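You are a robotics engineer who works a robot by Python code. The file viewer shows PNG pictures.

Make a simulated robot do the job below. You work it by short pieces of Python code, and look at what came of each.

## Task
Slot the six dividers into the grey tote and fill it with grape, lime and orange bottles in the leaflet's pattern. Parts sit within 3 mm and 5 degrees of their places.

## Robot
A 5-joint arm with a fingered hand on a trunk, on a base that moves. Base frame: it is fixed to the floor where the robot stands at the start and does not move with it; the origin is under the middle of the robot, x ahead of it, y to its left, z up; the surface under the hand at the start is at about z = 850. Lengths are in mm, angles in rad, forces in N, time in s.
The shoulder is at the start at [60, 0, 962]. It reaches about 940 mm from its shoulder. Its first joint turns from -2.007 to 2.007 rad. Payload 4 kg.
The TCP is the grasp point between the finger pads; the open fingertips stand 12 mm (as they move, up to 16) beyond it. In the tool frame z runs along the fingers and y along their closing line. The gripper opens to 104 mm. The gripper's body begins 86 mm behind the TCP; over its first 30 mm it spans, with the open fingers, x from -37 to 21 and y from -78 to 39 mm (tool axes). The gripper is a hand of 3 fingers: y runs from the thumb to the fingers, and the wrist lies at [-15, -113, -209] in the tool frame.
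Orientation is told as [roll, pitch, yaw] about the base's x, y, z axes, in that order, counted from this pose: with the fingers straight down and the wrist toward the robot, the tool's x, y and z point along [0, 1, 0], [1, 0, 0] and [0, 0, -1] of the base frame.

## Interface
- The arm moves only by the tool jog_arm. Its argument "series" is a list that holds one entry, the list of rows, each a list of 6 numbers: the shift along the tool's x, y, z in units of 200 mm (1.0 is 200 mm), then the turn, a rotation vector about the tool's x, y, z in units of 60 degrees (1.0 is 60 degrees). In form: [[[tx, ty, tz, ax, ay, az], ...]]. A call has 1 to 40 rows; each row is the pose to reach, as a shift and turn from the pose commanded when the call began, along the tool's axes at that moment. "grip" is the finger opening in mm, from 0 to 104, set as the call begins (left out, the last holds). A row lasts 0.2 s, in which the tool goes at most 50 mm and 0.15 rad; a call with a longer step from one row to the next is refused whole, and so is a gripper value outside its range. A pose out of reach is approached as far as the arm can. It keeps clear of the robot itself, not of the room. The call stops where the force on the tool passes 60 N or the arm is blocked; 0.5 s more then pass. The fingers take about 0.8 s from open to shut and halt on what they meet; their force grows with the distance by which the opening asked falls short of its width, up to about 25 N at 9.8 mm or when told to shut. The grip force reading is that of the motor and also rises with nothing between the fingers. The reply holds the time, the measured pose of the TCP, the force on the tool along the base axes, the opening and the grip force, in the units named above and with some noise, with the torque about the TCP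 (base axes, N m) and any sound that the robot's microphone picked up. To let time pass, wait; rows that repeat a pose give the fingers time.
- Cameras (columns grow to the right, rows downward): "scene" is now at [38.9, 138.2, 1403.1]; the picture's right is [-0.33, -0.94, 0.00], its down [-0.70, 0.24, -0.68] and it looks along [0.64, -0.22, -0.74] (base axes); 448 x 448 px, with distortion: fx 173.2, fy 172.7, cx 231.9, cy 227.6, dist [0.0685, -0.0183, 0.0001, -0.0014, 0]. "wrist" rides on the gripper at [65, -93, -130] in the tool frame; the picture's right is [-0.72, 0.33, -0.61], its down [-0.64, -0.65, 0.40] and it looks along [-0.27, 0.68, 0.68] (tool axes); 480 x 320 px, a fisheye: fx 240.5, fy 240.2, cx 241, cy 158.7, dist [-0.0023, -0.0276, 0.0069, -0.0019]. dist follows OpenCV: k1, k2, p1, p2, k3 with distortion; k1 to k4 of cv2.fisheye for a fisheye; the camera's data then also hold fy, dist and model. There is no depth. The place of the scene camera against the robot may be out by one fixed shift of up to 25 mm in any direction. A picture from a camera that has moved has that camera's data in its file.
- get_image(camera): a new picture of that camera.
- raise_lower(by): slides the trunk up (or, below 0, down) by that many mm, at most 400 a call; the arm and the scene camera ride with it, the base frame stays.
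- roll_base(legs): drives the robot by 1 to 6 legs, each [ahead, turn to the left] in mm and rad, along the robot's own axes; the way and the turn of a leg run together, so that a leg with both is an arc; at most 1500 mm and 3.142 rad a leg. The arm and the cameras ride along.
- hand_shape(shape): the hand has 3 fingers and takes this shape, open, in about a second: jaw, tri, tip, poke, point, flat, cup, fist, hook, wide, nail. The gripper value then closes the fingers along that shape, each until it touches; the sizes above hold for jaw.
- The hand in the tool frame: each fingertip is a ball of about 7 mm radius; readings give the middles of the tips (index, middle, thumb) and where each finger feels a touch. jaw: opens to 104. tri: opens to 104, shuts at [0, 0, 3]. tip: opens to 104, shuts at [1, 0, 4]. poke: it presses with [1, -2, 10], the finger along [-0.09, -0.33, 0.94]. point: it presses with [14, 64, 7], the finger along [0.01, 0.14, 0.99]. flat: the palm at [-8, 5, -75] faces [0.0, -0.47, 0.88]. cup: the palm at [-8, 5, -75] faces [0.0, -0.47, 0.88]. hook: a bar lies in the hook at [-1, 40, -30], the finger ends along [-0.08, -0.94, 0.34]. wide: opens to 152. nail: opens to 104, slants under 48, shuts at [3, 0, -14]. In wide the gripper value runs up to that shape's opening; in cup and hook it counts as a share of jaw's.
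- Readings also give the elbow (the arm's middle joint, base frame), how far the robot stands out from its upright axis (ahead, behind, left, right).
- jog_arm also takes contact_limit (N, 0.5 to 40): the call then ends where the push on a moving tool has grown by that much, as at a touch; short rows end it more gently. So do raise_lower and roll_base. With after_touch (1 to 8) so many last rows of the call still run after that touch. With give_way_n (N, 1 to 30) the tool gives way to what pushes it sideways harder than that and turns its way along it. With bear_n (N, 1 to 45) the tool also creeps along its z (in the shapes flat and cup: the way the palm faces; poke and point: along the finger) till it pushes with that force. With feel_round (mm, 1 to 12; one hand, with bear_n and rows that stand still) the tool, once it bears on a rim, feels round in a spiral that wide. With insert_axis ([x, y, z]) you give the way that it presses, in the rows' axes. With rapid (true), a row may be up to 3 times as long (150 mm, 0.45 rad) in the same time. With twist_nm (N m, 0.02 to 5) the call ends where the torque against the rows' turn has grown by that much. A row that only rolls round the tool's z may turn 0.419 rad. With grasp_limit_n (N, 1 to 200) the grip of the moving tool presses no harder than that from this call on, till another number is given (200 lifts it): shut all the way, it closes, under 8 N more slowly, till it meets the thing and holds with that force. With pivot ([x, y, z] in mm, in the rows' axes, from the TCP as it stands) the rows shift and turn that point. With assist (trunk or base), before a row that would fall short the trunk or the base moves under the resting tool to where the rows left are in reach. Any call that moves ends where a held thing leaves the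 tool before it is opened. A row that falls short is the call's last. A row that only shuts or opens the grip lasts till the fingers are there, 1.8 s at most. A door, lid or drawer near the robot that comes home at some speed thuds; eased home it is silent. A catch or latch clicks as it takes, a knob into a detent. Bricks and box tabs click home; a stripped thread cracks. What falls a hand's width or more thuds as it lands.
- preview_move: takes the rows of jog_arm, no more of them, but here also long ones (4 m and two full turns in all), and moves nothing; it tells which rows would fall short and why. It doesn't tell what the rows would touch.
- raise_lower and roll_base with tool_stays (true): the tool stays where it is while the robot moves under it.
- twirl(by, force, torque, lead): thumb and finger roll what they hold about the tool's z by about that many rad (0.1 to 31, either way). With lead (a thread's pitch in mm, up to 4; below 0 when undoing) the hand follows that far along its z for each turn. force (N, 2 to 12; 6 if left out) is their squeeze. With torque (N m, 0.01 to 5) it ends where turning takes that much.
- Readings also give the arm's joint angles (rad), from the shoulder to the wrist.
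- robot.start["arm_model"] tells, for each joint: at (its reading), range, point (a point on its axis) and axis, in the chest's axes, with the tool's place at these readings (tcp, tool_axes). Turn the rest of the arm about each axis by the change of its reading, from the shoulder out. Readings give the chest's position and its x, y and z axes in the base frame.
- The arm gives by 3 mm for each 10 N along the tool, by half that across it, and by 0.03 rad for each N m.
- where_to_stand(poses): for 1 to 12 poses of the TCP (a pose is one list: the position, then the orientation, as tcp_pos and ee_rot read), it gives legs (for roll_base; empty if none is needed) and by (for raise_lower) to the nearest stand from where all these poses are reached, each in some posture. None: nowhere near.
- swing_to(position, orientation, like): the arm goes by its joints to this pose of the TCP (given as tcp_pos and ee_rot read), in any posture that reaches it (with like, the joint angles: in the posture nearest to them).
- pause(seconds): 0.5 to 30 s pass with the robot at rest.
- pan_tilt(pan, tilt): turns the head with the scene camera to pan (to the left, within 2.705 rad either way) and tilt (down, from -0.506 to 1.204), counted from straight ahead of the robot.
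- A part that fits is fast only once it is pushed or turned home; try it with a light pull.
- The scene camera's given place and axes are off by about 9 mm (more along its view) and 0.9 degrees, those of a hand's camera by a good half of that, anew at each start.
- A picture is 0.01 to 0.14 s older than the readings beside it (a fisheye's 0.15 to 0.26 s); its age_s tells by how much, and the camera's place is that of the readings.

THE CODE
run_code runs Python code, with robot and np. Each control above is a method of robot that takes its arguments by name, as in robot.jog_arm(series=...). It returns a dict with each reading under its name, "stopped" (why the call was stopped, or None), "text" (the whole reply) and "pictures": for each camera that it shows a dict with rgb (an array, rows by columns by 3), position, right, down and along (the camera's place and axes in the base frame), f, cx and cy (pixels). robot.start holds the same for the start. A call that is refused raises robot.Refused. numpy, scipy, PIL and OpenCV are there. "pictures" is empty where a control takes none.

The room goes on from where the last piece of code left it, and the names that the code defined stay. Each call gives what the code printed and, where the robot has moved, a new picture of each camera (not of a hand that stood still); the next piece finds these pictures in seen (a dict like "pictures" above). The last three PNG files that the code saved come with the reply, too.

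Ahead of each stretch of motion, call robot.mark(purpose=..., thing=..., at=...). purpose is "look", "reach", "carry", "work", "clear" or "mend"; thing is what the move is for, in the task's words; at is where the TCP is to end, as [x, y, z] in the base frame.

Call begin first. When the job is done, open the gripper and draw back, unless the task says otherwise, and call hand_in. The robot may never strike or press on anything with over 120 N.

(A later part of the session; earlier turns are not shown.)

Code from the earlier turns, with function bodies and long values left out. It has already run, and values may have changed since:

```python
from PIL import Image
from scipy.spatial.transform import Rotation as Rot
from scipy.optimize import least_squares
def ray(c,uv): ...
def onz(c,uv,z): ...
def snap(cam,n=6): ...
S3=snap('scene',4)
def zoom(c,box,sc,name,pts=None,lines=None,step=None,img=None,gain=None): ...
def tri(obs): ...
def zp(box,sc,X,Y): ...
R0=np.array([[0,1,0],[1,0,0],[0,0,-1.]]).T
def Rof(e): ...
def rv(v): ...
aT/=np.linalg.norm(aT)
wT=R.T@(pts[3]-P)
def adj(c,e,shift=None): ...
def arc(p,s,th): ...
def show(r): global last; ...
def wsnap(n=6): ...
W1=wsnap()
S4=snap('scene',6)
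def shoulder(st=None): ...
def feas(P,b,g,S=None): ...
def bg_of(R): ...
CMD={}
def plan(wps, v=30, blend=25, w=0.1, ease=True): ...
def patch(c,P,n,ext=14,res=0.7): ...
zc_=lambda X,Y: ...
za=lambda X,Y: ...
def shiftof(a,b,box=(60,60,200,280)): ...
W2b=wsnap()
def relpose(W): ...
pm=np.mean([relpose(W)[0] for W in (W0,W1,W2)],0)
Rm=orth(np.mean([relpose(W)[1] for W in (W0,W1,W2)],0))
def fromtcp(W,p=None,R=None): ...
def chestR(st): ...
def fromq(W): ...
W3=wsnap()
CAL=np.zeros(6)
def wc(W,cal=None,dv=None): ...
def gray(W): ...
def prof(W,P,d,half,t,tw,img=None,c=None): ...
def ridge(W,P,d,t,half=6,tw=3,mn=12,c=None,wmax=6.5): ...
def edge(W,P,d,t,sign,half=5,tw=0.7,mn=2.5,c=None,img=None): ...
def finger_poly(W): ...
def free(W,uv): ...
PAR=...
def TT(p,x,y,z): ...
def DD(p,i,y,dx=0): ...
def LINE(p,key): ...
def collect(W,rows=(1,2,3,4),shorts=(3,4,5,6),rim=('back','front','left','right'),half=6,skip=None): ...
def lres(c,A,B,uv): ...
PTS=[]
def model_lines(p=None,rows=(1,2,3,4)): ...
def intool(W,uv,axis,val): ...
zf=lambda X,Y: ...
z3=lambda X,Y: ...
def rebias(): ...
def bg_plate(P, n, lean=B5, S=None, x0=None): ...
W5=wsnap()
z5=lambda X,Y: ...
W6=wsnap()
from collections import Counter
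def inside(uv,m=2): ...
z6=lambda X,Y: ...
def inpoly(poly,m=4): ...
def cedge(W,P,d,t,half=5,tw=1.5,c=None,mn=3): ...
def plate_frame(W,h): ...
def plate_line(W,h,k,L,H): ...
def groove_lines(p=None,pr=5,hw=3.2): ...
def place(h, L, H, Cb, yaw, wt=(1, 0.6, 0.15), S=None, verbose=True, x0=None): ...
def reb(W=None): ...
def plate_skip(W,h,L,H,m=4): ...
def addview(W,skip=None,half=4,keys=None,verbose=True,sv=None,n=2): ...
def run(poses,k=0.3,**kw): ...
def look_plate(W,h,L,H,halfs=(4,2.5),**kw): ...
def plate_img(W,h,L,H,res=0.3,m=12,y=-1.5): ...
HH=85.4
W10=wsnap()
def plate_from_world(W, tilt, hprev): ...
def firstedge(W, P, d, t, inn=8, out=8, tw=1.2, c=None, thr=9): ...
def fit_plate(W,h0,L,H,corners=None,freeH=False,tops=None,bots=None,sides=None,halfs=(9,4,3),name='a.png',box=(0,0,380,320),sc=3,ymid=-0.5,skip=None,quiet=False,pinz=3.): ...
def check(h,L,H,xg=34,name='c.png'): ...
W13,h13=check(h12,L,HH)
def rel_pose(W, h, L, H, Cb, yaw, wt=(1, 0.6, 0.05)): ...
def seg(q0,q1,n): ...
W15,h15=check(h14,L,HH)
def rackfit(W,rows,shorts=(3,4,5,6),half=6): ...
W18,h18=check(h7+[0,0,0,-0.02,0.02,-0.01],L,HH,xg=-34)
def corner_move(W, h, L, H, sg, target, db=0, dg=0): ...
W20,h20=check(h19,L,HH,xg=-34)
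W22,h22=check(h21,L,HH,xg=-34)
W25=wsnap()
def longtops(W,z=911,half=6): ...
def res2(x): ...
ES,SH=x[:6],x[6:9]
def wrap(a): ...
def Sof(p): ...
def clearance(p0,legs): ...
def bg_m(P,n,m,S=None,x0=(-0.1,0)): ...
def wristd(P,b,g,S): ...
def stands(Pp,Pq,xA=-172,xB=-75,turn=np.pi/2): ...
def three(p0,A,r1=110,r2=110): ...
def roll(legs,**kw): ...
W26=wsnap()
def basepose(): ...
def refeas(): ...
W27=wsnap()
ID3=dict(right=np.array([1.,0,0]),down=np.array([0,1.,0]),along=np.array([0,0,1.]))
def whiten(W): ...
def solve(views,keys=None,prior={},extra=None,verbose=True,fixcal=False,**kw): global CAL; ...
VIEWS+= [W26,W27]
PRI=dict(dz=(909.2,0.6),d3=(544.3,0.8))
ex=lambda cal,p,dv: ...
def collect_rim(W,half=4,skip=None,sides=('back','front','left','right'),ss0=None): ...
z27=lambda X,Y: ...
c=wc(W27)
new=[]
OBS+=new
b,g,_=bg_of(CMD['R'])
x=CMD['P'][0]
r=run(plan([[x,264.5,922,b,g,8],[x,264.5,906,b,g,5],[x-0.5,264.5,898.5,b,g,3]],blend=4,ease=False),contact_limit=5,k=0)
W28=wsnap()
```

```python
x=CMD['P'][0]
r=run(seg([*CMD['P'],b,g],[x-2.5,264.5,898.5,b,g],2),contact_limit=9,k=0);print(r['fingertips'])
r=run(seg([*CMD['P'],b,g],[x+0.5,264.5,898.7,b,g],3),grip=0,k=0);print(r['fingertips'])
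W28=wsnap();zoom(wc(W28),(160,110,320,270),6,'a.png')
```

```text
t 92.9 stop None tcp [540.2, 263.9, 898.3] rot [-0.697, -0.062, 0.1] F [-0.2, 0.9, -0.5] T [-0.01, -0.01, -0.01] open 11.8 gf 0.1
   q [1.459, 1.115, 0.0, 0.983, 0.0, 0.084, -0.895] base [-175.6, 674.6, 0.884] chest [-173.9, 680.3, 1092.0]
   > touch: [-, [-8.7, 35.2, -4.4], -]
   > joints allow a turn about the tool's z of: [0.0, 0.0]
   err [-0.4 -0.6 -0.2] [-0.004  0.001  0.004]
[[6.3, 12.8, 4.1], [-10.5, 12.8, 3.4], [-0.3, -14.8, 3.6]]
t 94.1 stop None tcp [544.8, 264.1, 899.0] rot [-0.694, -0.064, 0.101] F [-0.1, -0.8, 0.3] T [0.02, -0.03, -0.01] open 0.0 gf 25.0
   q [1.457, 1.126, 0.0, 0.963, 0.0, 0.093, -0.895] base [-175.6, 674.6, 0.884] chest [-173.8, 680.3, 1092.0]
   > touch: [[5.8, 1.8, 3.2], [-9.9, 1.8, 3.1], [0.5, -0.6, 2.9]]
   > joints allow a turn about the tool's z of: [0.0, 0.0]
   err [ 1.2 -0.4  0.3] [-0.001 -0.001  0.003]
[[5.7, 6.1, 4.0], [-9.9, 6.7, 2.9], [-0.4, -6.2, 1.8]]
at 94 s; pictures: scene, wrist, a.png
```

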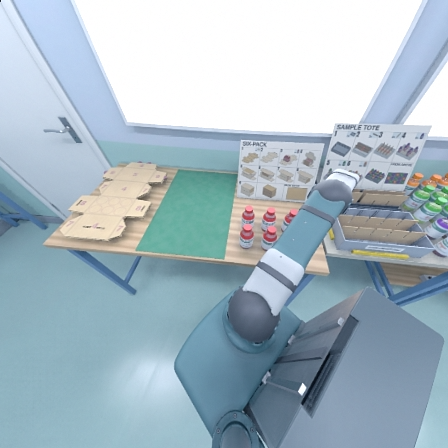

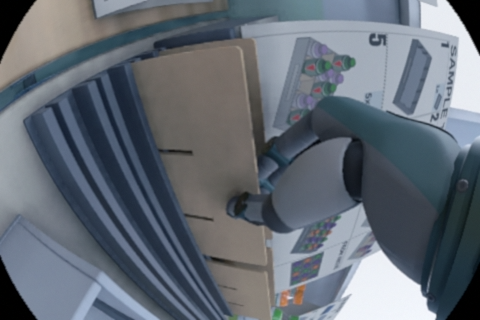

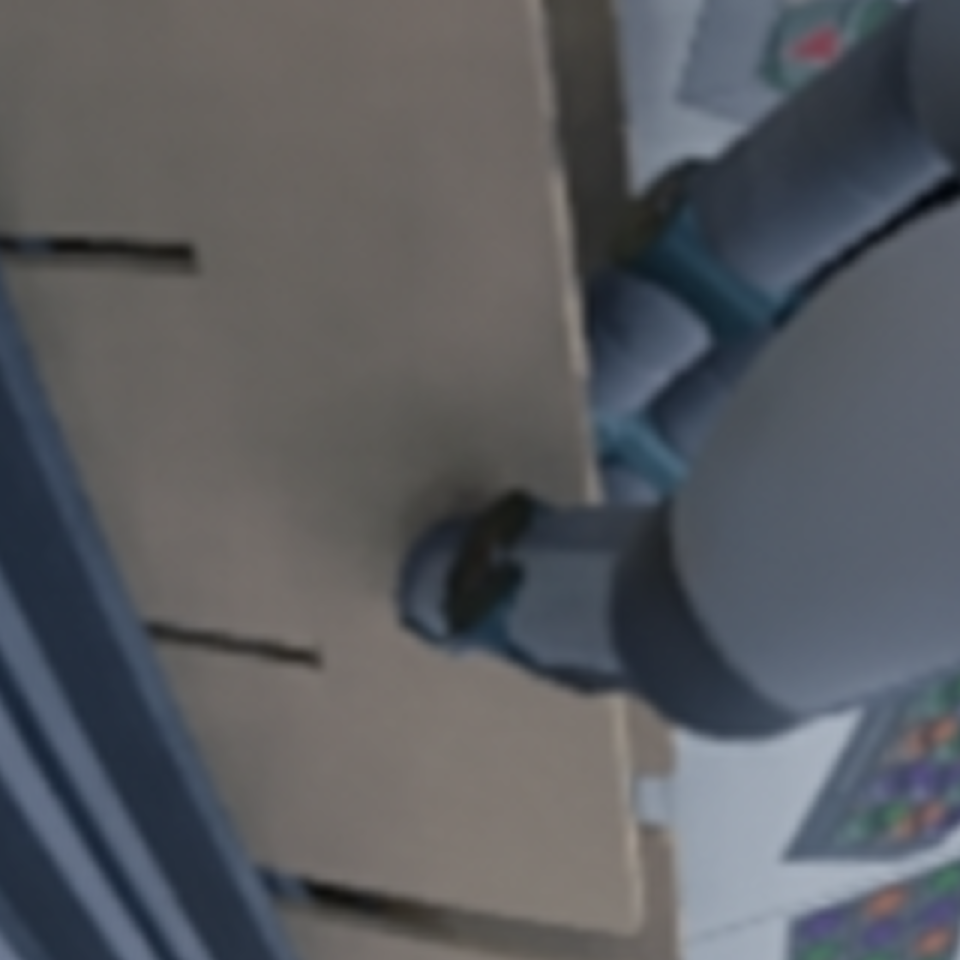

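```python
def h_from_world(top,yaw=0.):
    R=Rof(last['ee_rot']);Q=rv([0,0,yaw])@R0;return np.r_[R.T@(np.array(top)-last['tcp_pos']),Rot.from_matrix(R.T@Q).as_rotvec()]
hs0=h_from_world([last['tcp_pos'][0]+0.8,268.4,909.4]);print(hs0)
robot.mark(purpose="carry",thing="first short divider",at=[339,263,902])
x,y,z=CMD['P']
r=run(plan([[x,y,925,b,g,10],[x,y,1012,b,g,22]],blend=5),k=0.3)
W29=wsnap();print(r['fingertips'])
LS=198.5
hs,_=fit_plate(W29,hs0,LS,HH,name='c.png',halfs=(7,4,3))
```

```text
[ -3.362   1.892 -10.602   0.096   0.69    0.075]
t 96.3 stop None tcp [543.7, 264.8, 1011.4] rot [-0.694, -0.064, 0.099] F [0.5, -0.6, 0.3] T [0.03, 0.0, 0.02] open 0.0 gf 25.1
   q [1.456, 0.97, 0.0, 0.929, 0.0, 0.284, -0.895] base [-175.6, 674.6, 0.884] chest [-173.8, 680.3, 1092.0]
   > touch: [[5.3, 1.8, 3.7], [-12.6, 1.1, 3.3], [-0.4, -0.6, 3.1]]
   > joints allow a turn about the tool's z of: [0.0, 0.0]
   err [ 0.1  0.3 -0.6] [-0.001 -0.001  0.001]
[[5.7, 6.1, 4.0], [-11.9, 6.7, 2.9], [-0.4, -6.2, 1.8]]
plate in tool [ -6.2   2.  -15. ] [0.107 0.687 0.072] H 85.4 rms 0.12 good {'bot': 20, 'L': 8, 'R': 10} bad 3
  world top [ 544.2  269.7 1027. ] X [ 0.003  1.    -0.003] Z [-0.011 -0.003 -1.   ] bottom ends [543.6 368.7 941.3] [543.  170.2 941.9]
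at 96 s; pictures: scene, wrist, c.png
```

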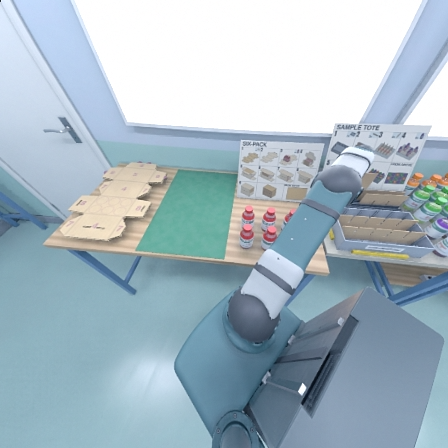

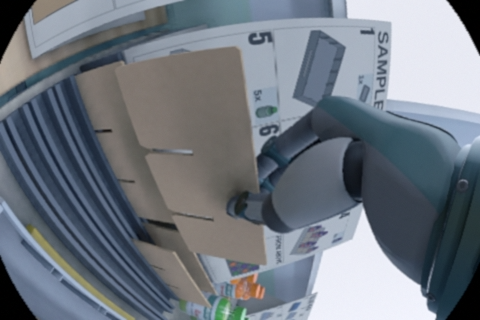

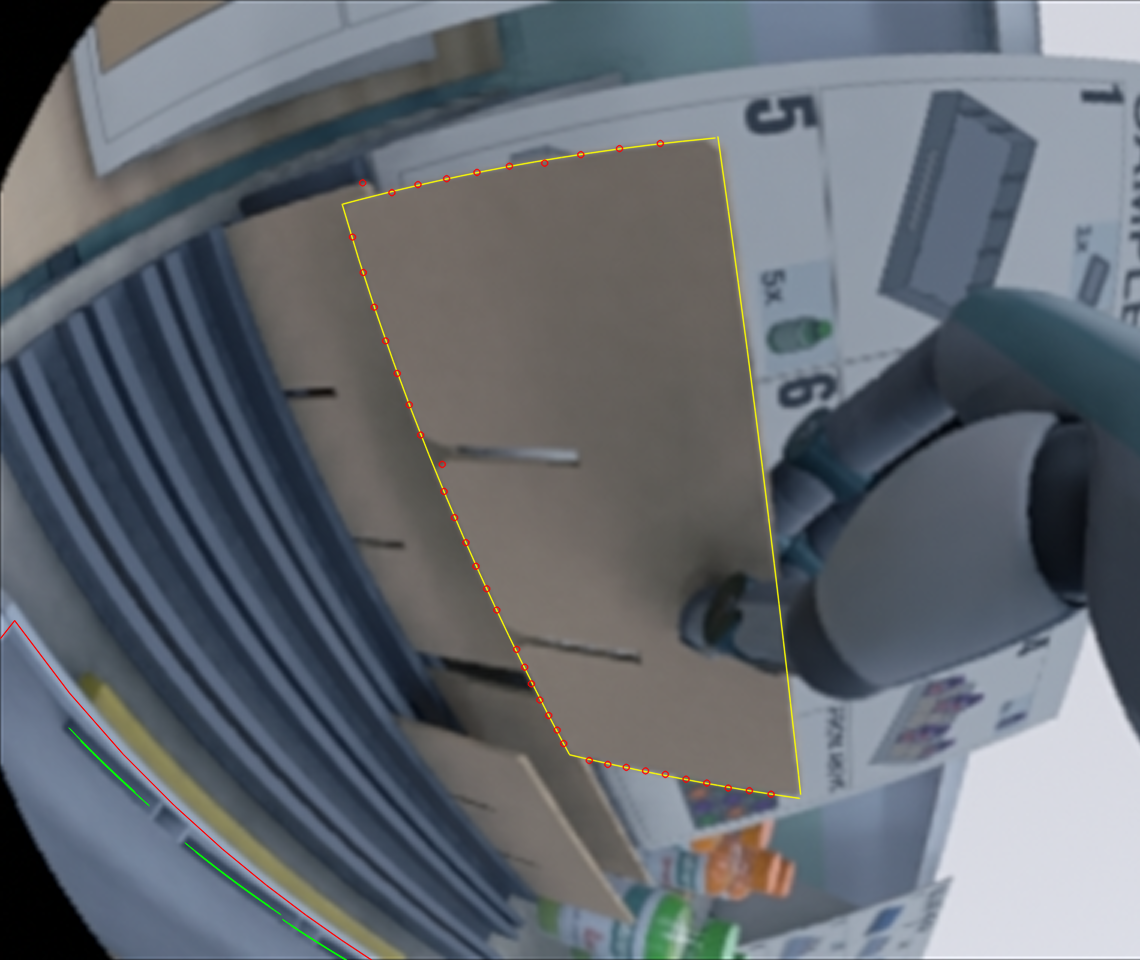

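```python
_pl=plate_line
def plate_line(W,h,k,L,H):
    O,R=plate_frame(W,h);f=lambda x,y,z:O+R@np.array([x,y,z]);cx=R.T@(wc(W)['position']-O)
    yl=1.5 if cx[0]>L/2 else -1.5
    return {'top':(f(-L/2,0,0),f(L/2,0,0)),'tops':(f(-L/2,1.5,0),f(L/2,1.5,0)),'topf':(f(-L/2,-1.5,0),f(L/2,-1.5,0)),'bot':(f(-L/2,-1.5,H),f(L/2,-1.5,H)),'L':(f(L/2,yl,0),f(L/2,yl,H)),'R':(f(-L/2,-1.5,0),f(-L/2,-1.5,H))}[k]
zoom(wc(W29),(200,30,290,130),10,'a.png',gain=(40,200))
zoom(wc(W29),(100,50,200,170),8,'b.png',gain=(40,200))
o=plate_img(W29,hs,LS,HH,res=0.2);Image.fromarray(o).save('c.png')
O,R=plate_frame(W29,hs);print(R.T@(wc(W29)['position']-O))
```

```text
[ 115.968 -115.369  -36.097]
at 96 s; pictures: a.png, b.png, c.png
```

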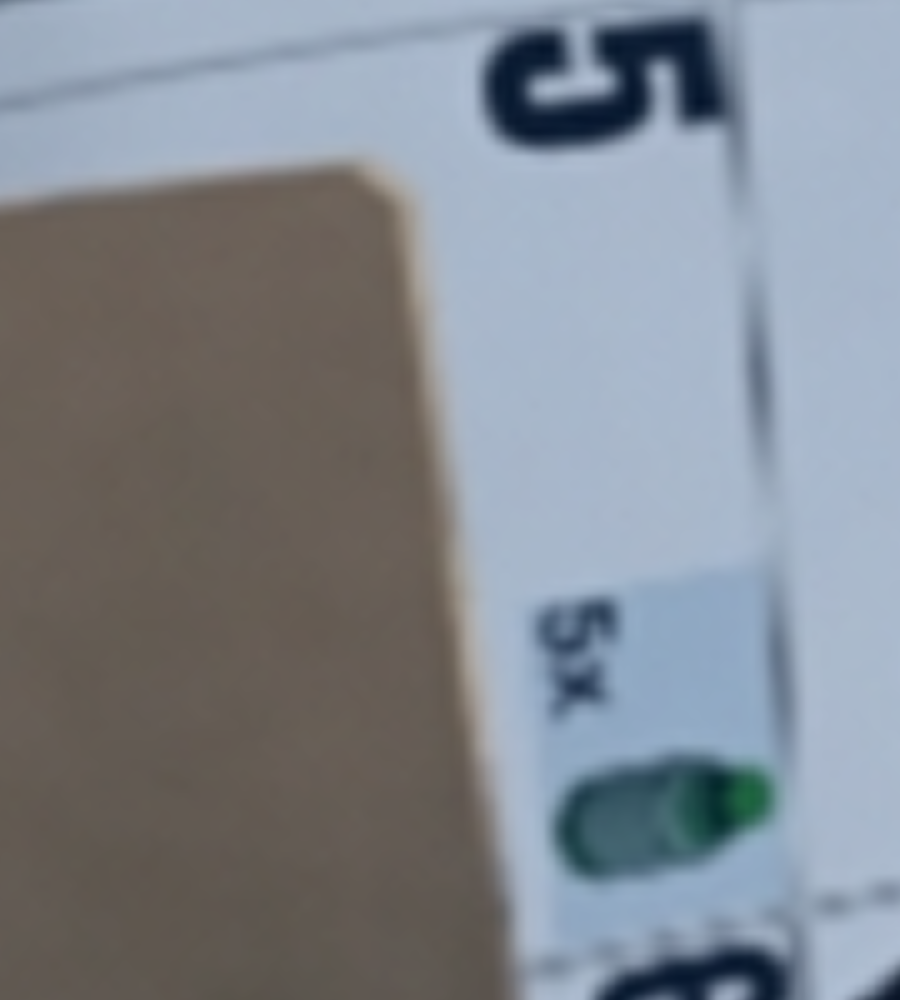

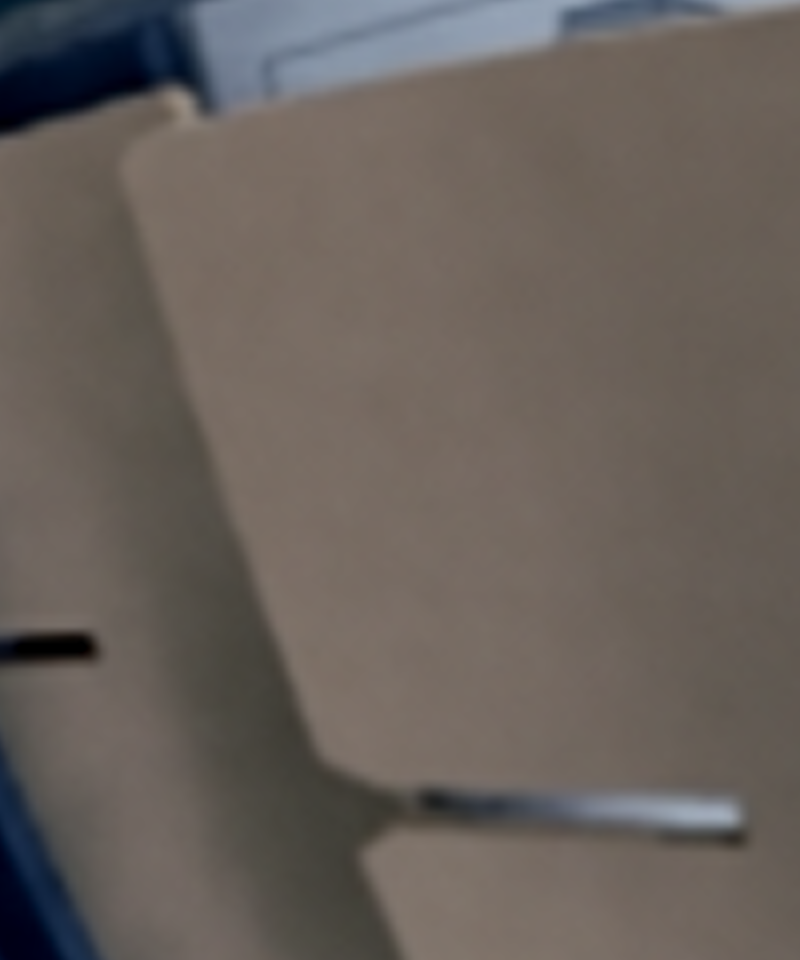

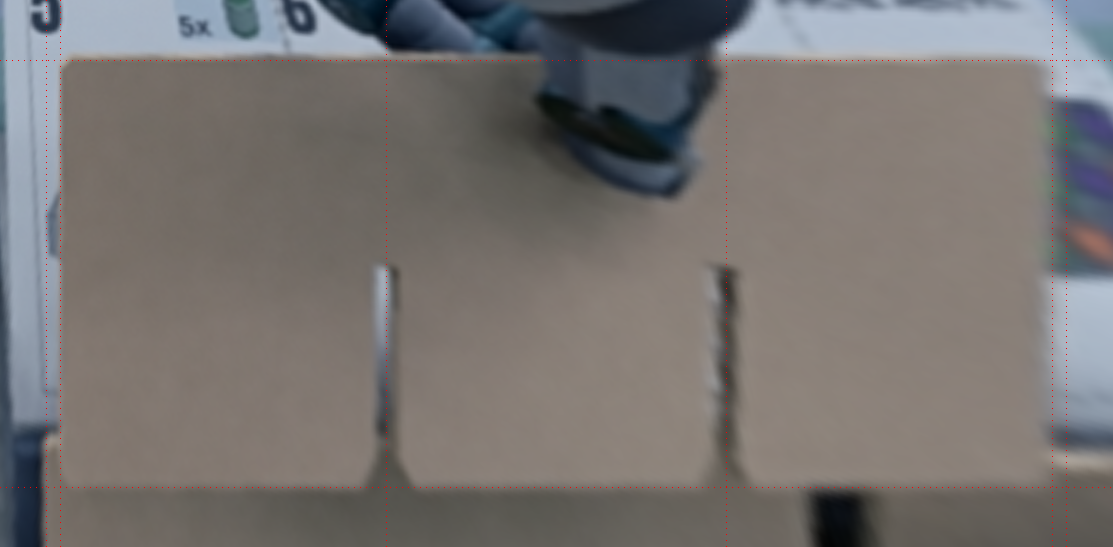

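```python
def plan_arc(h,yq,tilt=-0.015,xB=-76):
    p0=basepose();b,g,_=bg_of(CMD['R']);Cb=TT(PAR,0,yq,PAR['tz']+20);yaw=PAR['tyaw']+np.pi/2
    def f(u,det=False):
        B=arc(p0,u[0],u[1]);S=Sof(B);v=place(h,LS,HH,Cb,yaw,wt=(1,1,0.001),S=S,verbose=False,x0=np.r_[Cb+[0,0,75],b,g])
        Q=feas(v[:3],v[3],v[4],S)[0]@rv(h[3:])
        if det:return B,v,wristd(v[:3],v[3],v[4],S)
        return [B[0]-xB,(Q[2,0]-tilt)*800]
    u=least_squares(f,[-1270,np.pi/2],x_scale=[1,0.001],diff_step=1e-4).x;B,v,wd=f(u,True)
    print('arc',u.round(3),'B',B.round(2),'tcp',v.round(3),'wrist,az',np.round(wd,3),'clear',clearance(p0,[u]))
    return [[float(u[0]),float(u[1])]],B
lg,B=plan_arc(hs,101.4)
r=roll(lg);print('wanted',B)
W30=wsnap();print(r['fingertips'])
hs1,_=fit_plate(W30,hs,LS,HH,name='c.png',halfs=(5,3))
```

```text
arc [-1263.721     1.551] B [ -76.   -456.38    2.43] tcp [343.542 262.894 985.592  -0.329  -0.899] wrist,az [650.162   0.993] clear (52, 279)
t 102.5 stop None tcp [359.9, 239.5, 1011.1] rot [-0.697, -0.064, 1.639] F [0.2, 0.6, 0.2] T [0.02, 0.05, 0.02] open 0.0 gf 25.7
   q [1.457, 0.969, 0.0, 0.93, 0.0, 0.283, -0.895] base [-75.0, -461.2, 2.427] chest [-76.9, -465.4, 1091.3]
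   > touch: [[5.6, 2.0, 3.4], [-11.8, 1.6, 3.3], [-0.8, -1.2, 2.9]]
   > cut short: leg 1
   base [ -76.9   -465.4      2.422] cmd-meas [ 0.     0.005 -0.001]
wanted [ -76.    -456.381    2.432]
[[5.1, 5.8, 3.7], [-11.9, 6.7, 2.9], [-0.4, -6.2, 1.8]]
plate in tool [ -7.3   1.8 -15.2] [0.105 0.69  0.072] H 85.4 rms 0.13 good {'top': 3, 'bot': 18, 'L': 10, 'R': 8} bad 3
  world top [ 355.7  239.9 1027.5] X [-0.999  0.033 -0.003] Z [ 0.003 -0.009 -1.   ] bottom ends [256.7 242.4 941.8] [455.1 235.9 942.5]
at 103 s; pictures: scene, wrist, c.png
```

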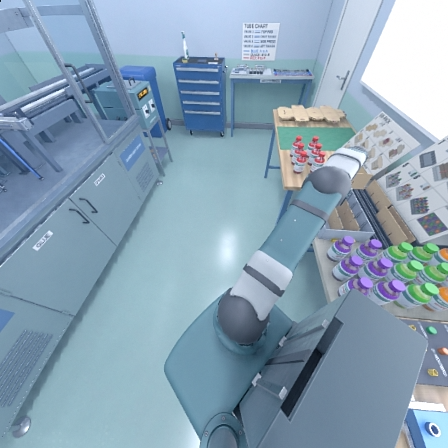

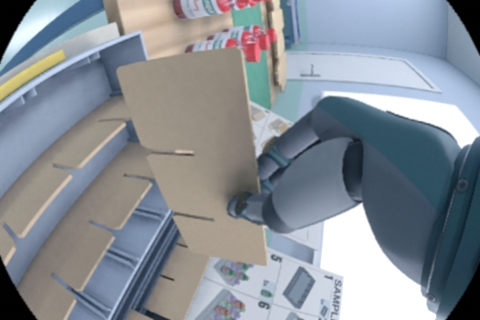

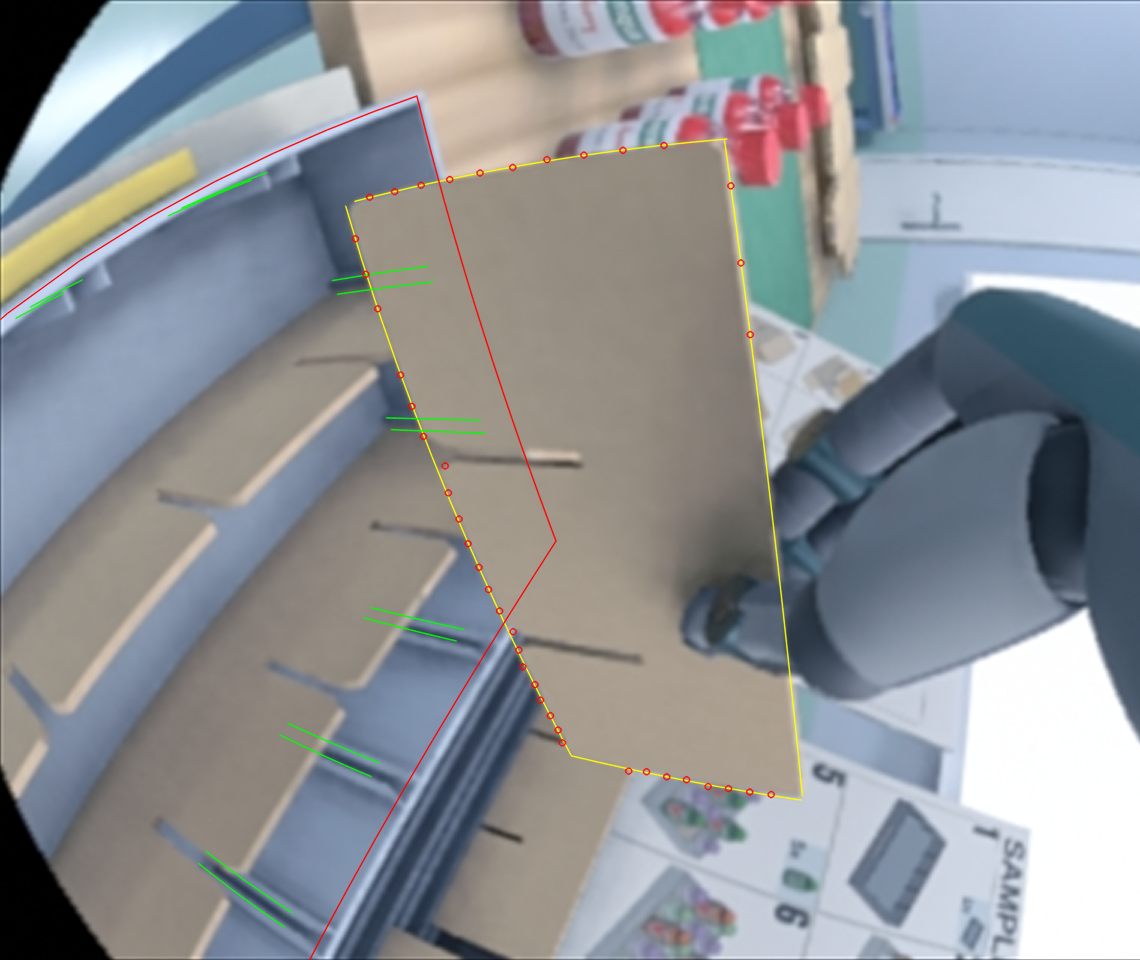

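```python
print(r['text']);print({k:v for k,v in r.items() if k not in('text','pictures')})
S5=snap('scene',4)
def torobot(c,base):
    Rz=rv([0,0,base[2]]).T;c=adj(c,ES,rv([0,0,base[2]])@SH);d=dict(c);d['position']=Rz@(c['position']-[base[0],base[1],0])
    for k in('right','down','along'):d[k]=Rz@c[k]
    return d
a=torobot(S3,[0,0,0]);b_=torobot(S4,[-208.2,123.2,0.6875])
print('front right',tri([(a,[193,223]),(b_,[368,286])]),'rear right',tri([(a,[246,217]),(b_,[443,335])]))
for z in (1100,1200,1250):print(z,onz(a,[[193,223],[246,217],[315,413],[205,446]],z)[:,:2].round(0).tolist())
zoom(S5,(248,200,448,448),4.5,'a.png',step=20)
```

```text
time: 102.5
tcp_pos: [359.9, 239.5, 1011.1]
ee_rot: [-0.697, -0.064, 1.639]
force: [0.2, 0.6, 0.2]
wrist_torque: [0.02, 0.05, 0.02]
opening: 0.0
gripper_force: 25.7
shape: jaw
fingertips: [[5.1, 5.8, 3.7], [-11.9, 6.7, 2.9], [-0.4, -6.2, 1.8]]
touch: [[5.6, 2.0, 3.4], [-11.8, 1.6, 3.3], [-0.8, -1.2, 2.9]]
joint angles: [1.457, 0.969, 0.0, 0.93, 0.0, 0.283, -0.895]
elbow: [46.8, -177.9, 1254.4]
trunk travel left (down, up): [-605.0, 385.0]
robot x, y, heading: [-75.0, -461.2, 2.427]
stands out: [286.0, 286.0, 326.0, 851.0]
chest position: [-76.9, -465.4, 1091.3]
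chest axes: [[-0.7518, 0.6594, 0.0009], [-0.6594, -0.7518, 0.0001], [0.0008, -0.0005, 1.0]]
head pan, tilt: [-0.75, 0.901]
cut short: leg 1
{'stopped': None, 'time': 102.5, 'tcp_pos': [359.9, 239.5, 1011.1], 'ee_rot': [-0.697, -0.064, 1.639], 'force': [0.2, 0.6, 0.2], 'wrist_torque': [0.02, 0.05, 0.02], 'opening': 0.0, 'gripper_force': 25.7, 'shape': 'jaw', 'fingertips': [[5.1, 5.8, 3.7], [-11.9, 6.7, 2.9], [-0.4, -6.2, 1.8]], 'touch': [[5.6, 2.0, 3.4], [-11.8, 1.6, 3.3], [-0.8, -1.2, 2.9]], 'joint angles': [1.457, 0.969, 0.0, 0.93, 0.0, 0.283, -0.895], 'elbow': [46.8, -177.9, 1254.4], 'trunk travel left (down, up)': [-605.0, 385.0], 'robot x, y, heading': [-75.0, -461.2, 2.427], 'stands out': [286.0, 286.0, 326.0, 851.0], 'chest position': [-76.9, -465.4, 1091.3], 'chest axes': [[-0.7518, 0.6594, 0.0009], [-0.6594, -0.7518, 0.0001], [0.0008, -0.0005, 1.0]], 'head pan, tilt': [-0.75, 0.901], 'cut short': 'leg 1'}
front right (array([ -60.71 , -112.489, 1216.272]), [[1.6, -12.0], [-10.5, 5.5]]) rear right (array([-134.343,  -84.771, 1247.965]), [[2.5, -16.7], [-19.8, 6.8]])
1100 [[-43.0, -200.0], [-168.0, -195.0], [-168.0, 125.0], [-42.0, 125.0]]
1200 [[-55.0, -104.0], [-138.0, -101.0], [-138.0, 111.0], [-55.0, 111.0]]
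1250 [[-61.0, -56.0], [-123.0, -54.0], [-123.0, 104.0], [-61.0, 104.0]]
at 103 s; pictures: a.png
```

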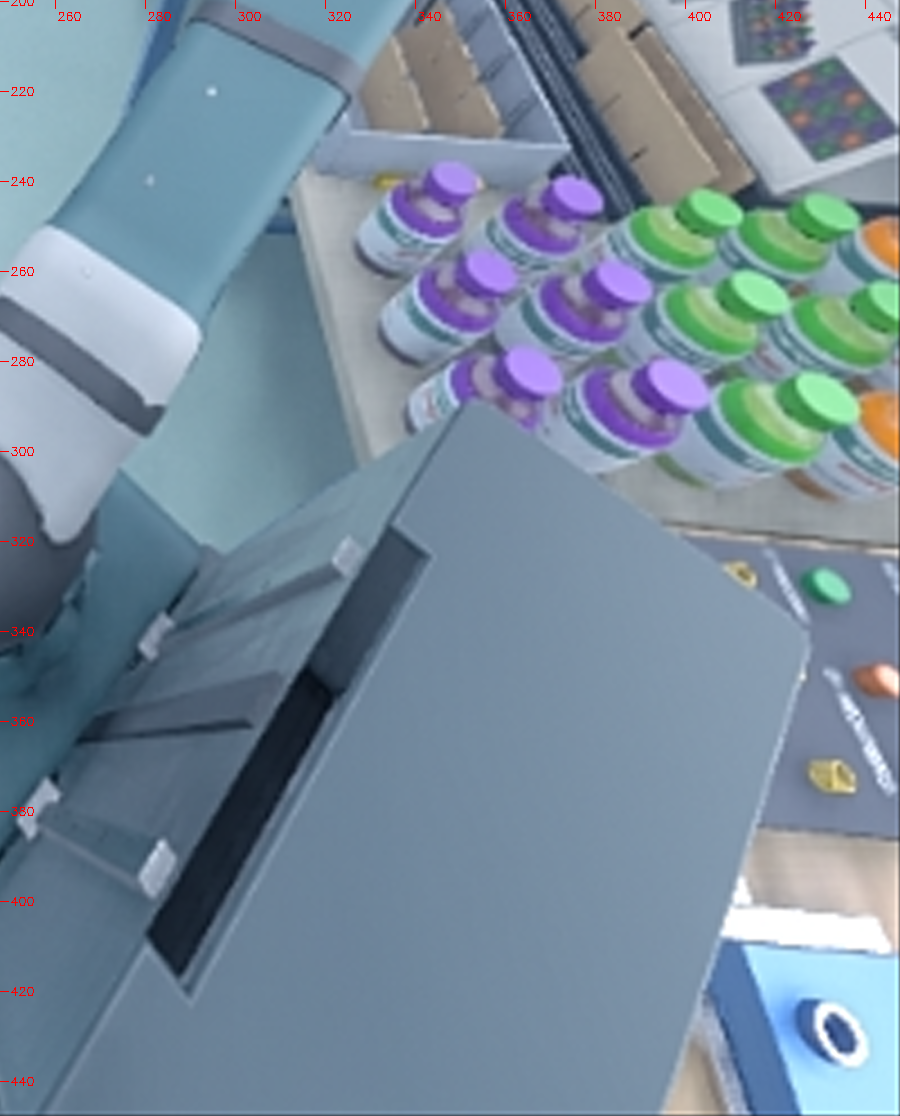

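```python
print(len(VIEWS))
def prune(keep):
    VIEWS[:]=[W for W in VIEWS if any(W is k for k in keep)]
prune([W1,W2b,W3,W5,W6,W10,W13,W15,W18,W20,W22,W25,W26,W27])
def addview(W,skip=None,half=5,verbose=False,n=2,full=False):
    if full and not any(W is V for V in VIEWS):VIEWS.append(W)
    for it in range(n):
        OBS[:]=[o for o in OBS if not(o[0] is W and o[1][0] in('left','right','front','back'))]+collect_rim(W,skip=skip,half=half if it==0 else 2.5)
        if full:solve(VIEWS,prior=PRI,extra=ex,verbose=verbose and it==n-1)
        else:solve([W],keys=[],fixcal=True,verbose=False)
    c=wc(W);e=[lres(c,*LINE(PAR,o[1]),o[2])[0] for o in OBS if o[0] is W and o[1][0] in('left','right','front','back')]
    print('rim',dict(Counter(o[1][0] for o in OBS if o[0] is W)),'med',np.median(np.abs(e)).round(2),'bad',int((np.abs(e)>0.8).sum()),'dv',W['dv'][:3].round(2),W['dv'][3:].round(4))
addview(W30,plate_skip(W30,hs1,LS,HH),full=True,verbose=True)
hs1,_=fit_plate(W30,hs1,LS,HH,name=None,halfs=(3,))
yawS=lambda:PAR['tyaw']+np.pi/2
v=rel_pose(W30,hs1,LS,HH,TT(PAR,0,101.4,911+8),yawS(),wt=(1,0.6,0.1))
r=run(plan([[*v[:2],v[2]+12,v[3],v[4],14],[*v,8]],blend=8),k=0)
def checkS(h,yq,name='c.png',full=False):
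    W=wsnap()
    h,_=fit_plate(W,h,LS,HH,name=None,quiet=True,halfs=(6,3))
    addview(W,plate_skip(W,h,LS,HH),half=4,full=full,verbose=full)
    h,_=fit_plate(W,h,LS,HH,halfs=(3,),name=name,quiet=False,box=(0,0,340,320))
    O,R=plate_frame(W,h);Rz=rv([0,0,-PAR['tyaw']]);T0=TT(PAR,0,yq,PAR['tz'])
    print('  near corner (gap, dy, dz)',(Rz@(O+R@[LS/2,0,HH]-T0)+[PAR['TW']/2,0,0]).round(1),'far corner',((Rz@(O+R@[-LS/2,0,HH]-T0)-[PAR['TW']/2,0,0])*[-1,1,1]).round(1))
    return W,h
W31,hs2=checkS(hs1,101.4,full=True)
```

```text
23
chi2 149.4 n 688 cal [ 0.54 -4.27 -0.53] [ 0.004 -0.006  0.004] sd [0.73 0.7  0.83] [0.002 0.002 0.003]
tx=339.6(0.7) ty=163.0(0.7) tyaw=-0.0039(0.0025) TL=334.6(0.9) TW=199.2(0.4) tz=896.0(0.6) dz=909.5(0.5) dyaw=-0.0038(0.0027) d1=483.9(0.6) d2=514.3(0.6) d3=544.8(0.6) d4=575.1(0.7) dy1=162.7(0.8) dy2=162.5(0.8) DL=331.5(1.1) dy3=268.3(0.8) dy4=268.0(0.8) dy5=57.2(1.0) dy6=57.6(1.0) DS=197.0(0.7)
  view 11 [-0.45 -0.84  0.19] [-0.     0.    -0.002]
  view 12 [-0.32  0.08 -0.23] [-0.  0. -0.]
  view 13 [-1.7  -0.87  0.77] [ 0.     0.001 -0.001]
  view 14 [-1.23  0.2  -0.19] [ 0.003  0.006 -0.004]
  off: [((1, ('end', 5, -1)), [1.9]), ((2, ('end', 4, -1)), [-0.8])]
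rim {'back': 6, 'front': 7, 'left': 2} med 0.04 bad 0 dv [-1.23  0.2  -0.19] [ 0.003  0.006 -0.004]
plate in tool [ -6.4   2.  -15.5] [0.104 0.69  0.072] H 85.4 rms 0.14 good {'top': 3, 'bot': 16, 'L': 9, 'R': 8} bad 6
  world top [ 353.7  240.3 1027. ] X [-0.999  0.037  0.002] Z [-0.002 -0.005 -1.   ] bottom ends [254.3 243.5 941.8] [452.7 236.3 941.4]
cmd [346.2 263.8 988.9] [-0.32  -0.896] from [ 360.1  239.5 1011.5] [-0.313 -0.892] yaw err 0.0001 lean -0.0001 tilt -0.0044
t 103.8 stop None tcp [344.4, 264.0, 988.6] rot [-0.7, -0.065, 1.673] F [0.5, 0.3, 0.1] T [0.04, 0.0, -0.01] open 0.0 gf 25.1
   q [1.426, 1.042, 0.0, 0.86, 0.0, 0.276, -0.899] base [-75.2, -461.0, 2.427] chest [-80.0, -464.1, 1091.4]
   > touch: [[4.5, 1.9, 2.6], [-11.7, 1.3, 3.2], [-1.1, -1.4, 3.1]]
   > joints allow a turn about the tool's z of: [0.0, 0.0]
   err [-1.8  0.2 -0.3] [-0.003 -0.001  0.002]
chi2 152.9 n 705 cal [ 0.09 -4.32 -0.53] [ 0.004 -0.006  0.004] sd [0.63 0.62 0.81] [0.002 0.002 0.003]
tx=339.6(0.6) ty=162.5(0.6) tyaw=-0.0035(0.0024) TL=334.8(0.8) TW=199.1(0.4) tz=895.9(0.6) dz=909.5(0.5) dyaw=-0.0033(0.0027) d1=483.9(0.6) d2=514.3(0.6) d3=544.8(0.6) d4=575.0(0.6) dy1=162.3(0.7) dy2=162.0(0.8) DL=331.6(1.1) dy3=267.9(0.7) dy4=267.5(0.8) dy5=56.7(1.0) dy6=57.1(1.0) DS=197.0(0.7)
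  view 12 [-0.4   0.16 -0.36] [ 0.     0.001 -0.   ]
  view 13 [-1.74 -0.84  0.52] [ 0.     0.001 -0.001]
  view 14 [-1.59  0.06 -0.55] [ 0.002  0.006 -0.004]
  view 15 [0.65 0.09 0.86] [ 0.001 -0.002 -0.   ]
  off: [((1, ('end', 5, -1)), [1.9]), ((2, ('end', 4, -1)), [-0.8])]
rim {'back': 4, 'front': 6, 'left': 1} med 0.06 bad 0 dv [0.65 0.09 0.86] [ 0.001 -0.002 -0.   ]
plate in tool [ -6.9   2.  -15.5] [0.105 0.69  0.068] H 85.4 rms 0.1 good {'top': 4, 'bot': 16, 'L': 8, 'R': 5} bad 8
  world top [ 340.2  264.5 1005.8] X [-1.    -0.004 -0.008] Z [ 0.008 -0.007 -1.   ] bottom ends [241.7 263.5 919.6] [440.2 264.3 921.2]
  near corner (gap, dy, dz) [ 1.3 -0.7 23.7] far corner [-0.7  0.8 25.3]
at 104 s; pictures: scene, wrist, c.png
```

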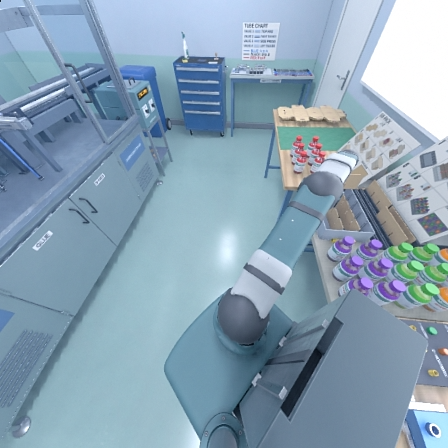

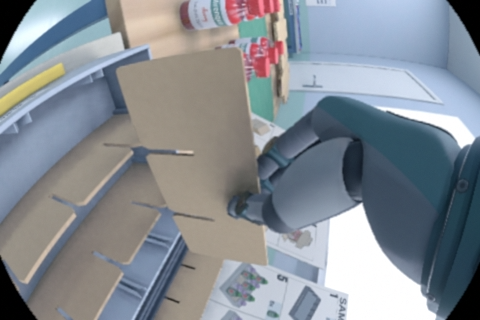

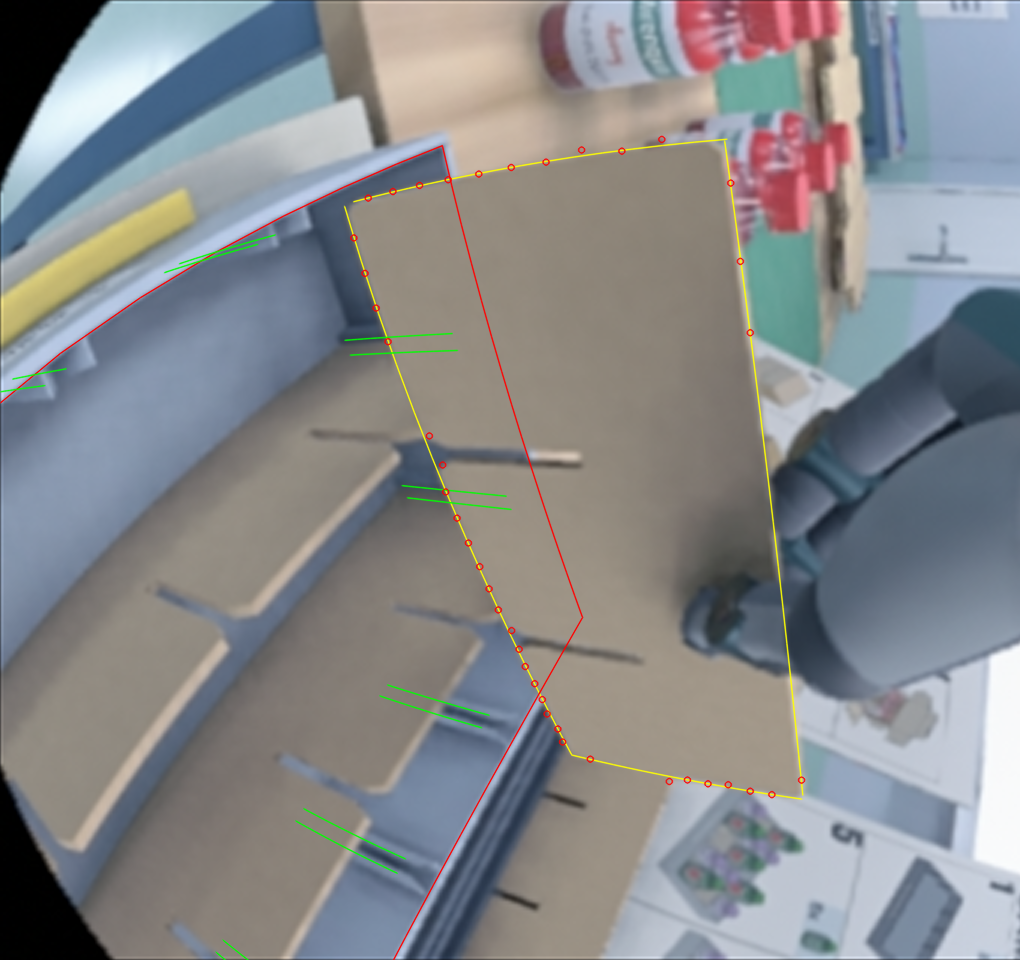

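```python
b,g,_=bg_of(CMD['R']);x,y,z=CMD['P']
r=run(plan([[x-0.9,y,z-21,b,g]],v=5,ease=False),contact_limit=3.5,k=0)
W32,hs3=checkS(hs2,101.4)
zoom(wc(W32),(70,40,200,170),7,'a.png',gain=(30,220));zoom(wc(W32),(130,190,230,290),8,'b.png',gain=(30,220))
```

```text
t 105.3 stop None tcp [344.4, 265.6, 967.2] rot [-0.7, -0.065, 1.673] F [0.9, -0.6, -0.4] T [0.02, -0.01, 0.0] open 0.0 gf 25.5
   q [1.426, 1.066, 0.0, 0.874, 0.0, 0.237, -0.899] base [-75.2, -461.0, 2.427] chest [-79.9, -464.1, 1091.4]
   > touch: [[5.1, 2.1, 3.2], [-12.2, 1.8, 3.7], [-0.2, -0.7, 3.6]]
   > joints allow a turn about the tool's z of: [0.0, 0.0]
   err [-0.9  1.8 -0.7] [-0.003 -0.001  0.005]
rim {'back': 3, 'front': 6} med 0.08 bad 0 dv [-0.1  -0.07 -0.42] [ 0.     0.002 -0.001]
plate in tool [ -7.1   2.  -15.4] [0.105 0.691 0.061] H 85.4 rms 0.13 good {'bot': 14, 'L': 10, 'R': 6} bad 5
  world top [339.7 266.  983.3] X [-1.    -0.01  -0.004] Z [ 0.004 -0.011 -1.   ] bottom ends [240.8 264.1 897.5] [439.3 266.  898.2]
  near corner (gap, dy, dz) [ 0.4 -0.1  1.6] far corner [0.2 2.5 2.3]
at 105 s; pictures: scene, wrist, c.png, a.png, b.png
```

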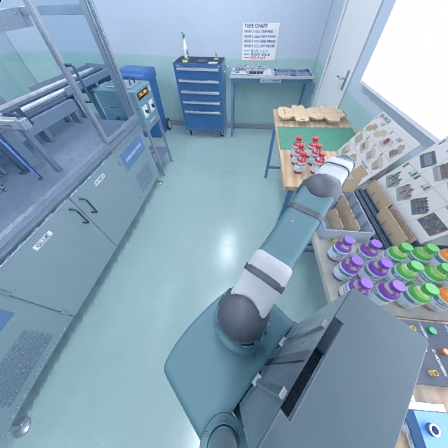

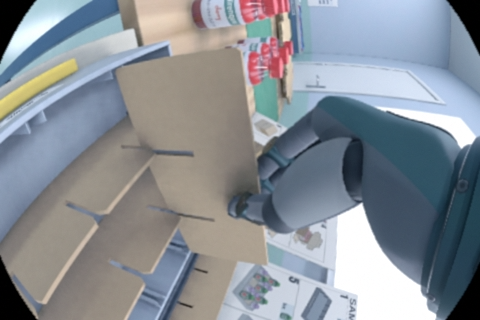

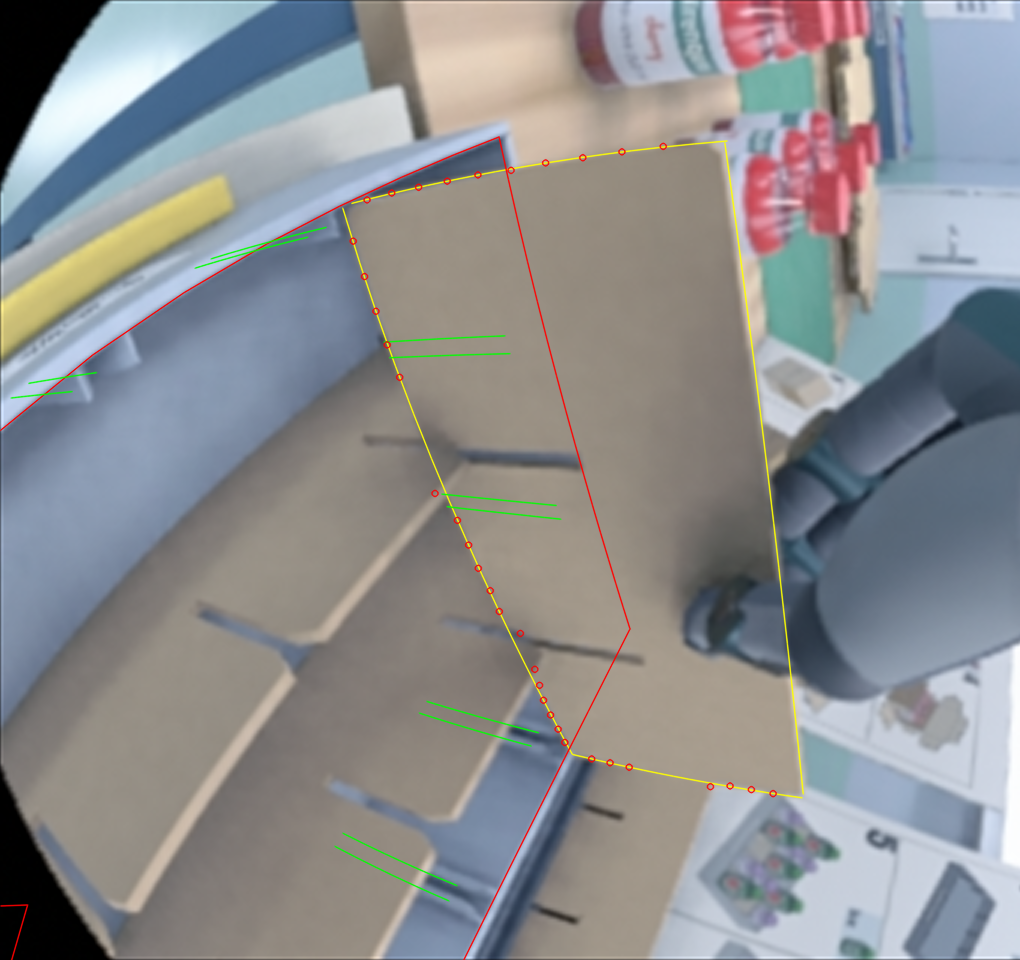

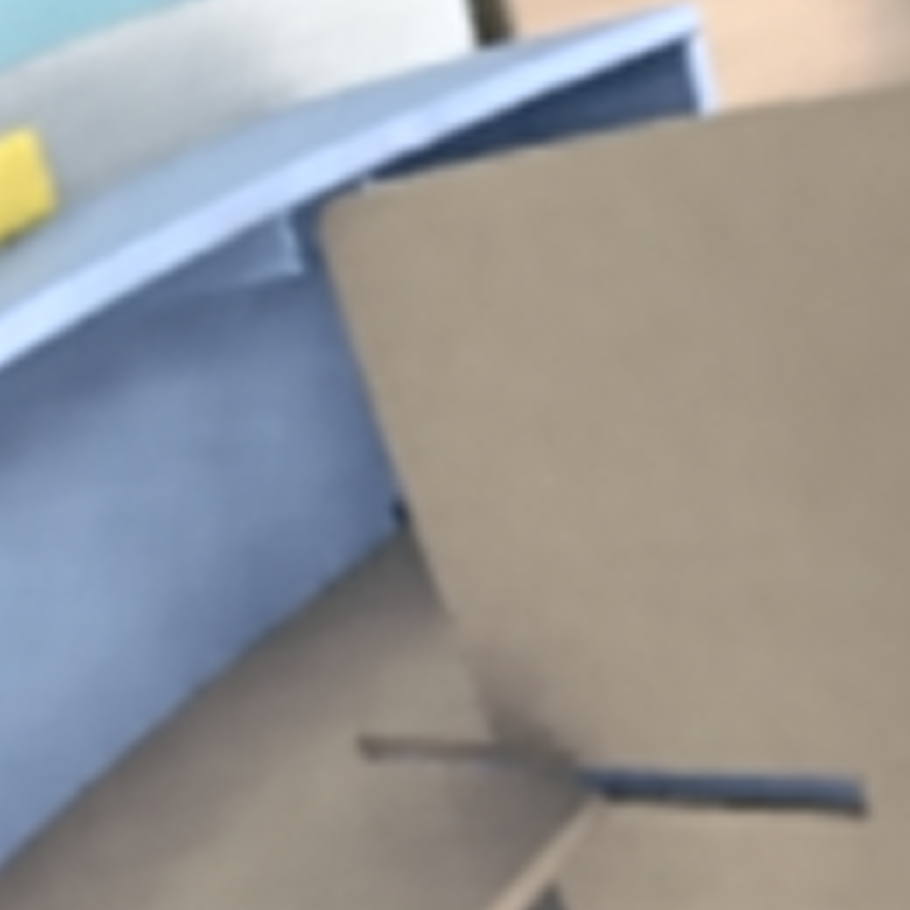

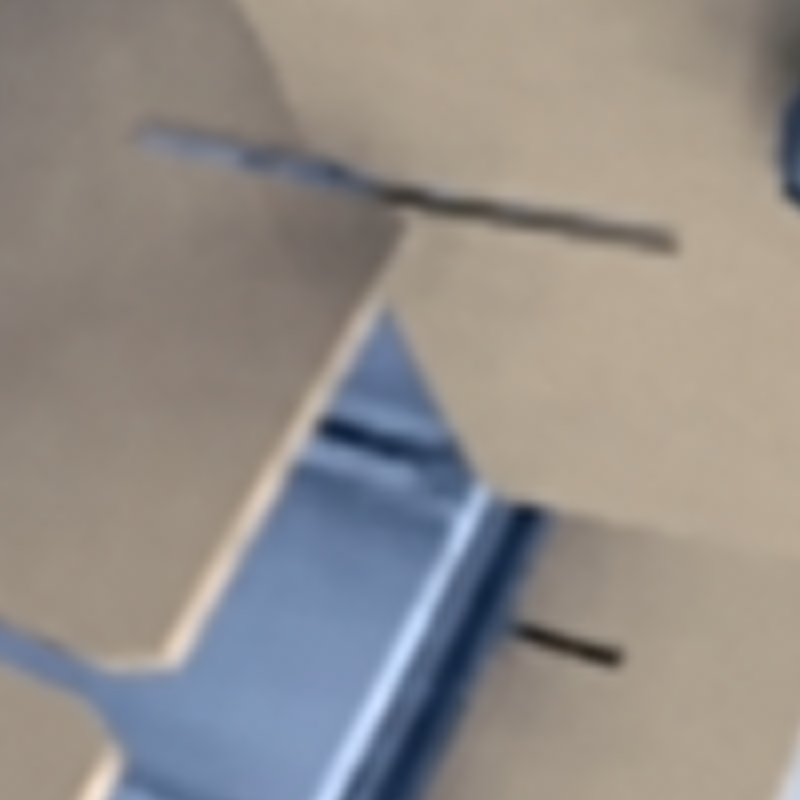

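```python
x,y,z=CMD['P']
r=run(plan([[x,y-0.8,z-15,b,g]],v=4,ease=False),contact_limit=4,k=0)
W33,hs4=checkS(hs3,101.4)
```

```text
t 106.5 stop None tcp [346.0, 263.8, 951.3] rot [-0.7, -0.065, 1.673] F [0.7, -0.2, 0.2] T [0.0, 0.05, -0.03] open 0.0 gf 24.8
   q [1.428, 1.084, 0.0, 0.885, 0.0, 0.208, -0.899] base [-75.2, -461.0, 2.427] chest [-79.9, -464.0, 1091.4]
   > touch: [[5.0, 2.7, 2.8], [-12.2, 1.8, 3.1], [-0.8, -0.9, 3.3]]
   > joints allow a turn about the tool's z of: [0.0, 0.0]
   err [ 0.7  0.8 -1.6] [-0.003 -0.001  0.005]
rim {'back': 3, 'front': 7} med 0.13 bad 0 dv [-1.79  1.13  1.82] [ 0.002 -0.002  0.001]
plate in tool [ -7.1   1.9 -15.5] [0.103 0.693 0.068] H 85.4 rms 0.2 good {'top': 2, 'bot': 13, 'L': 7, 'R': 5} bad 4
  world top [339.5 265.2 969.6] X [-1.    -0.006 -0.005] Z [ 0.005 -0.005 -1.   ] bottom ends [240.7 264.2 883.7] [439.2 265.4 884.7]
  near corner (gap, dy, dz) [  0.4  -0.  -12.2] far corner [  0.3   1.9 -11.2]
at 107 s; pictures: scene, wrist, c.png
```

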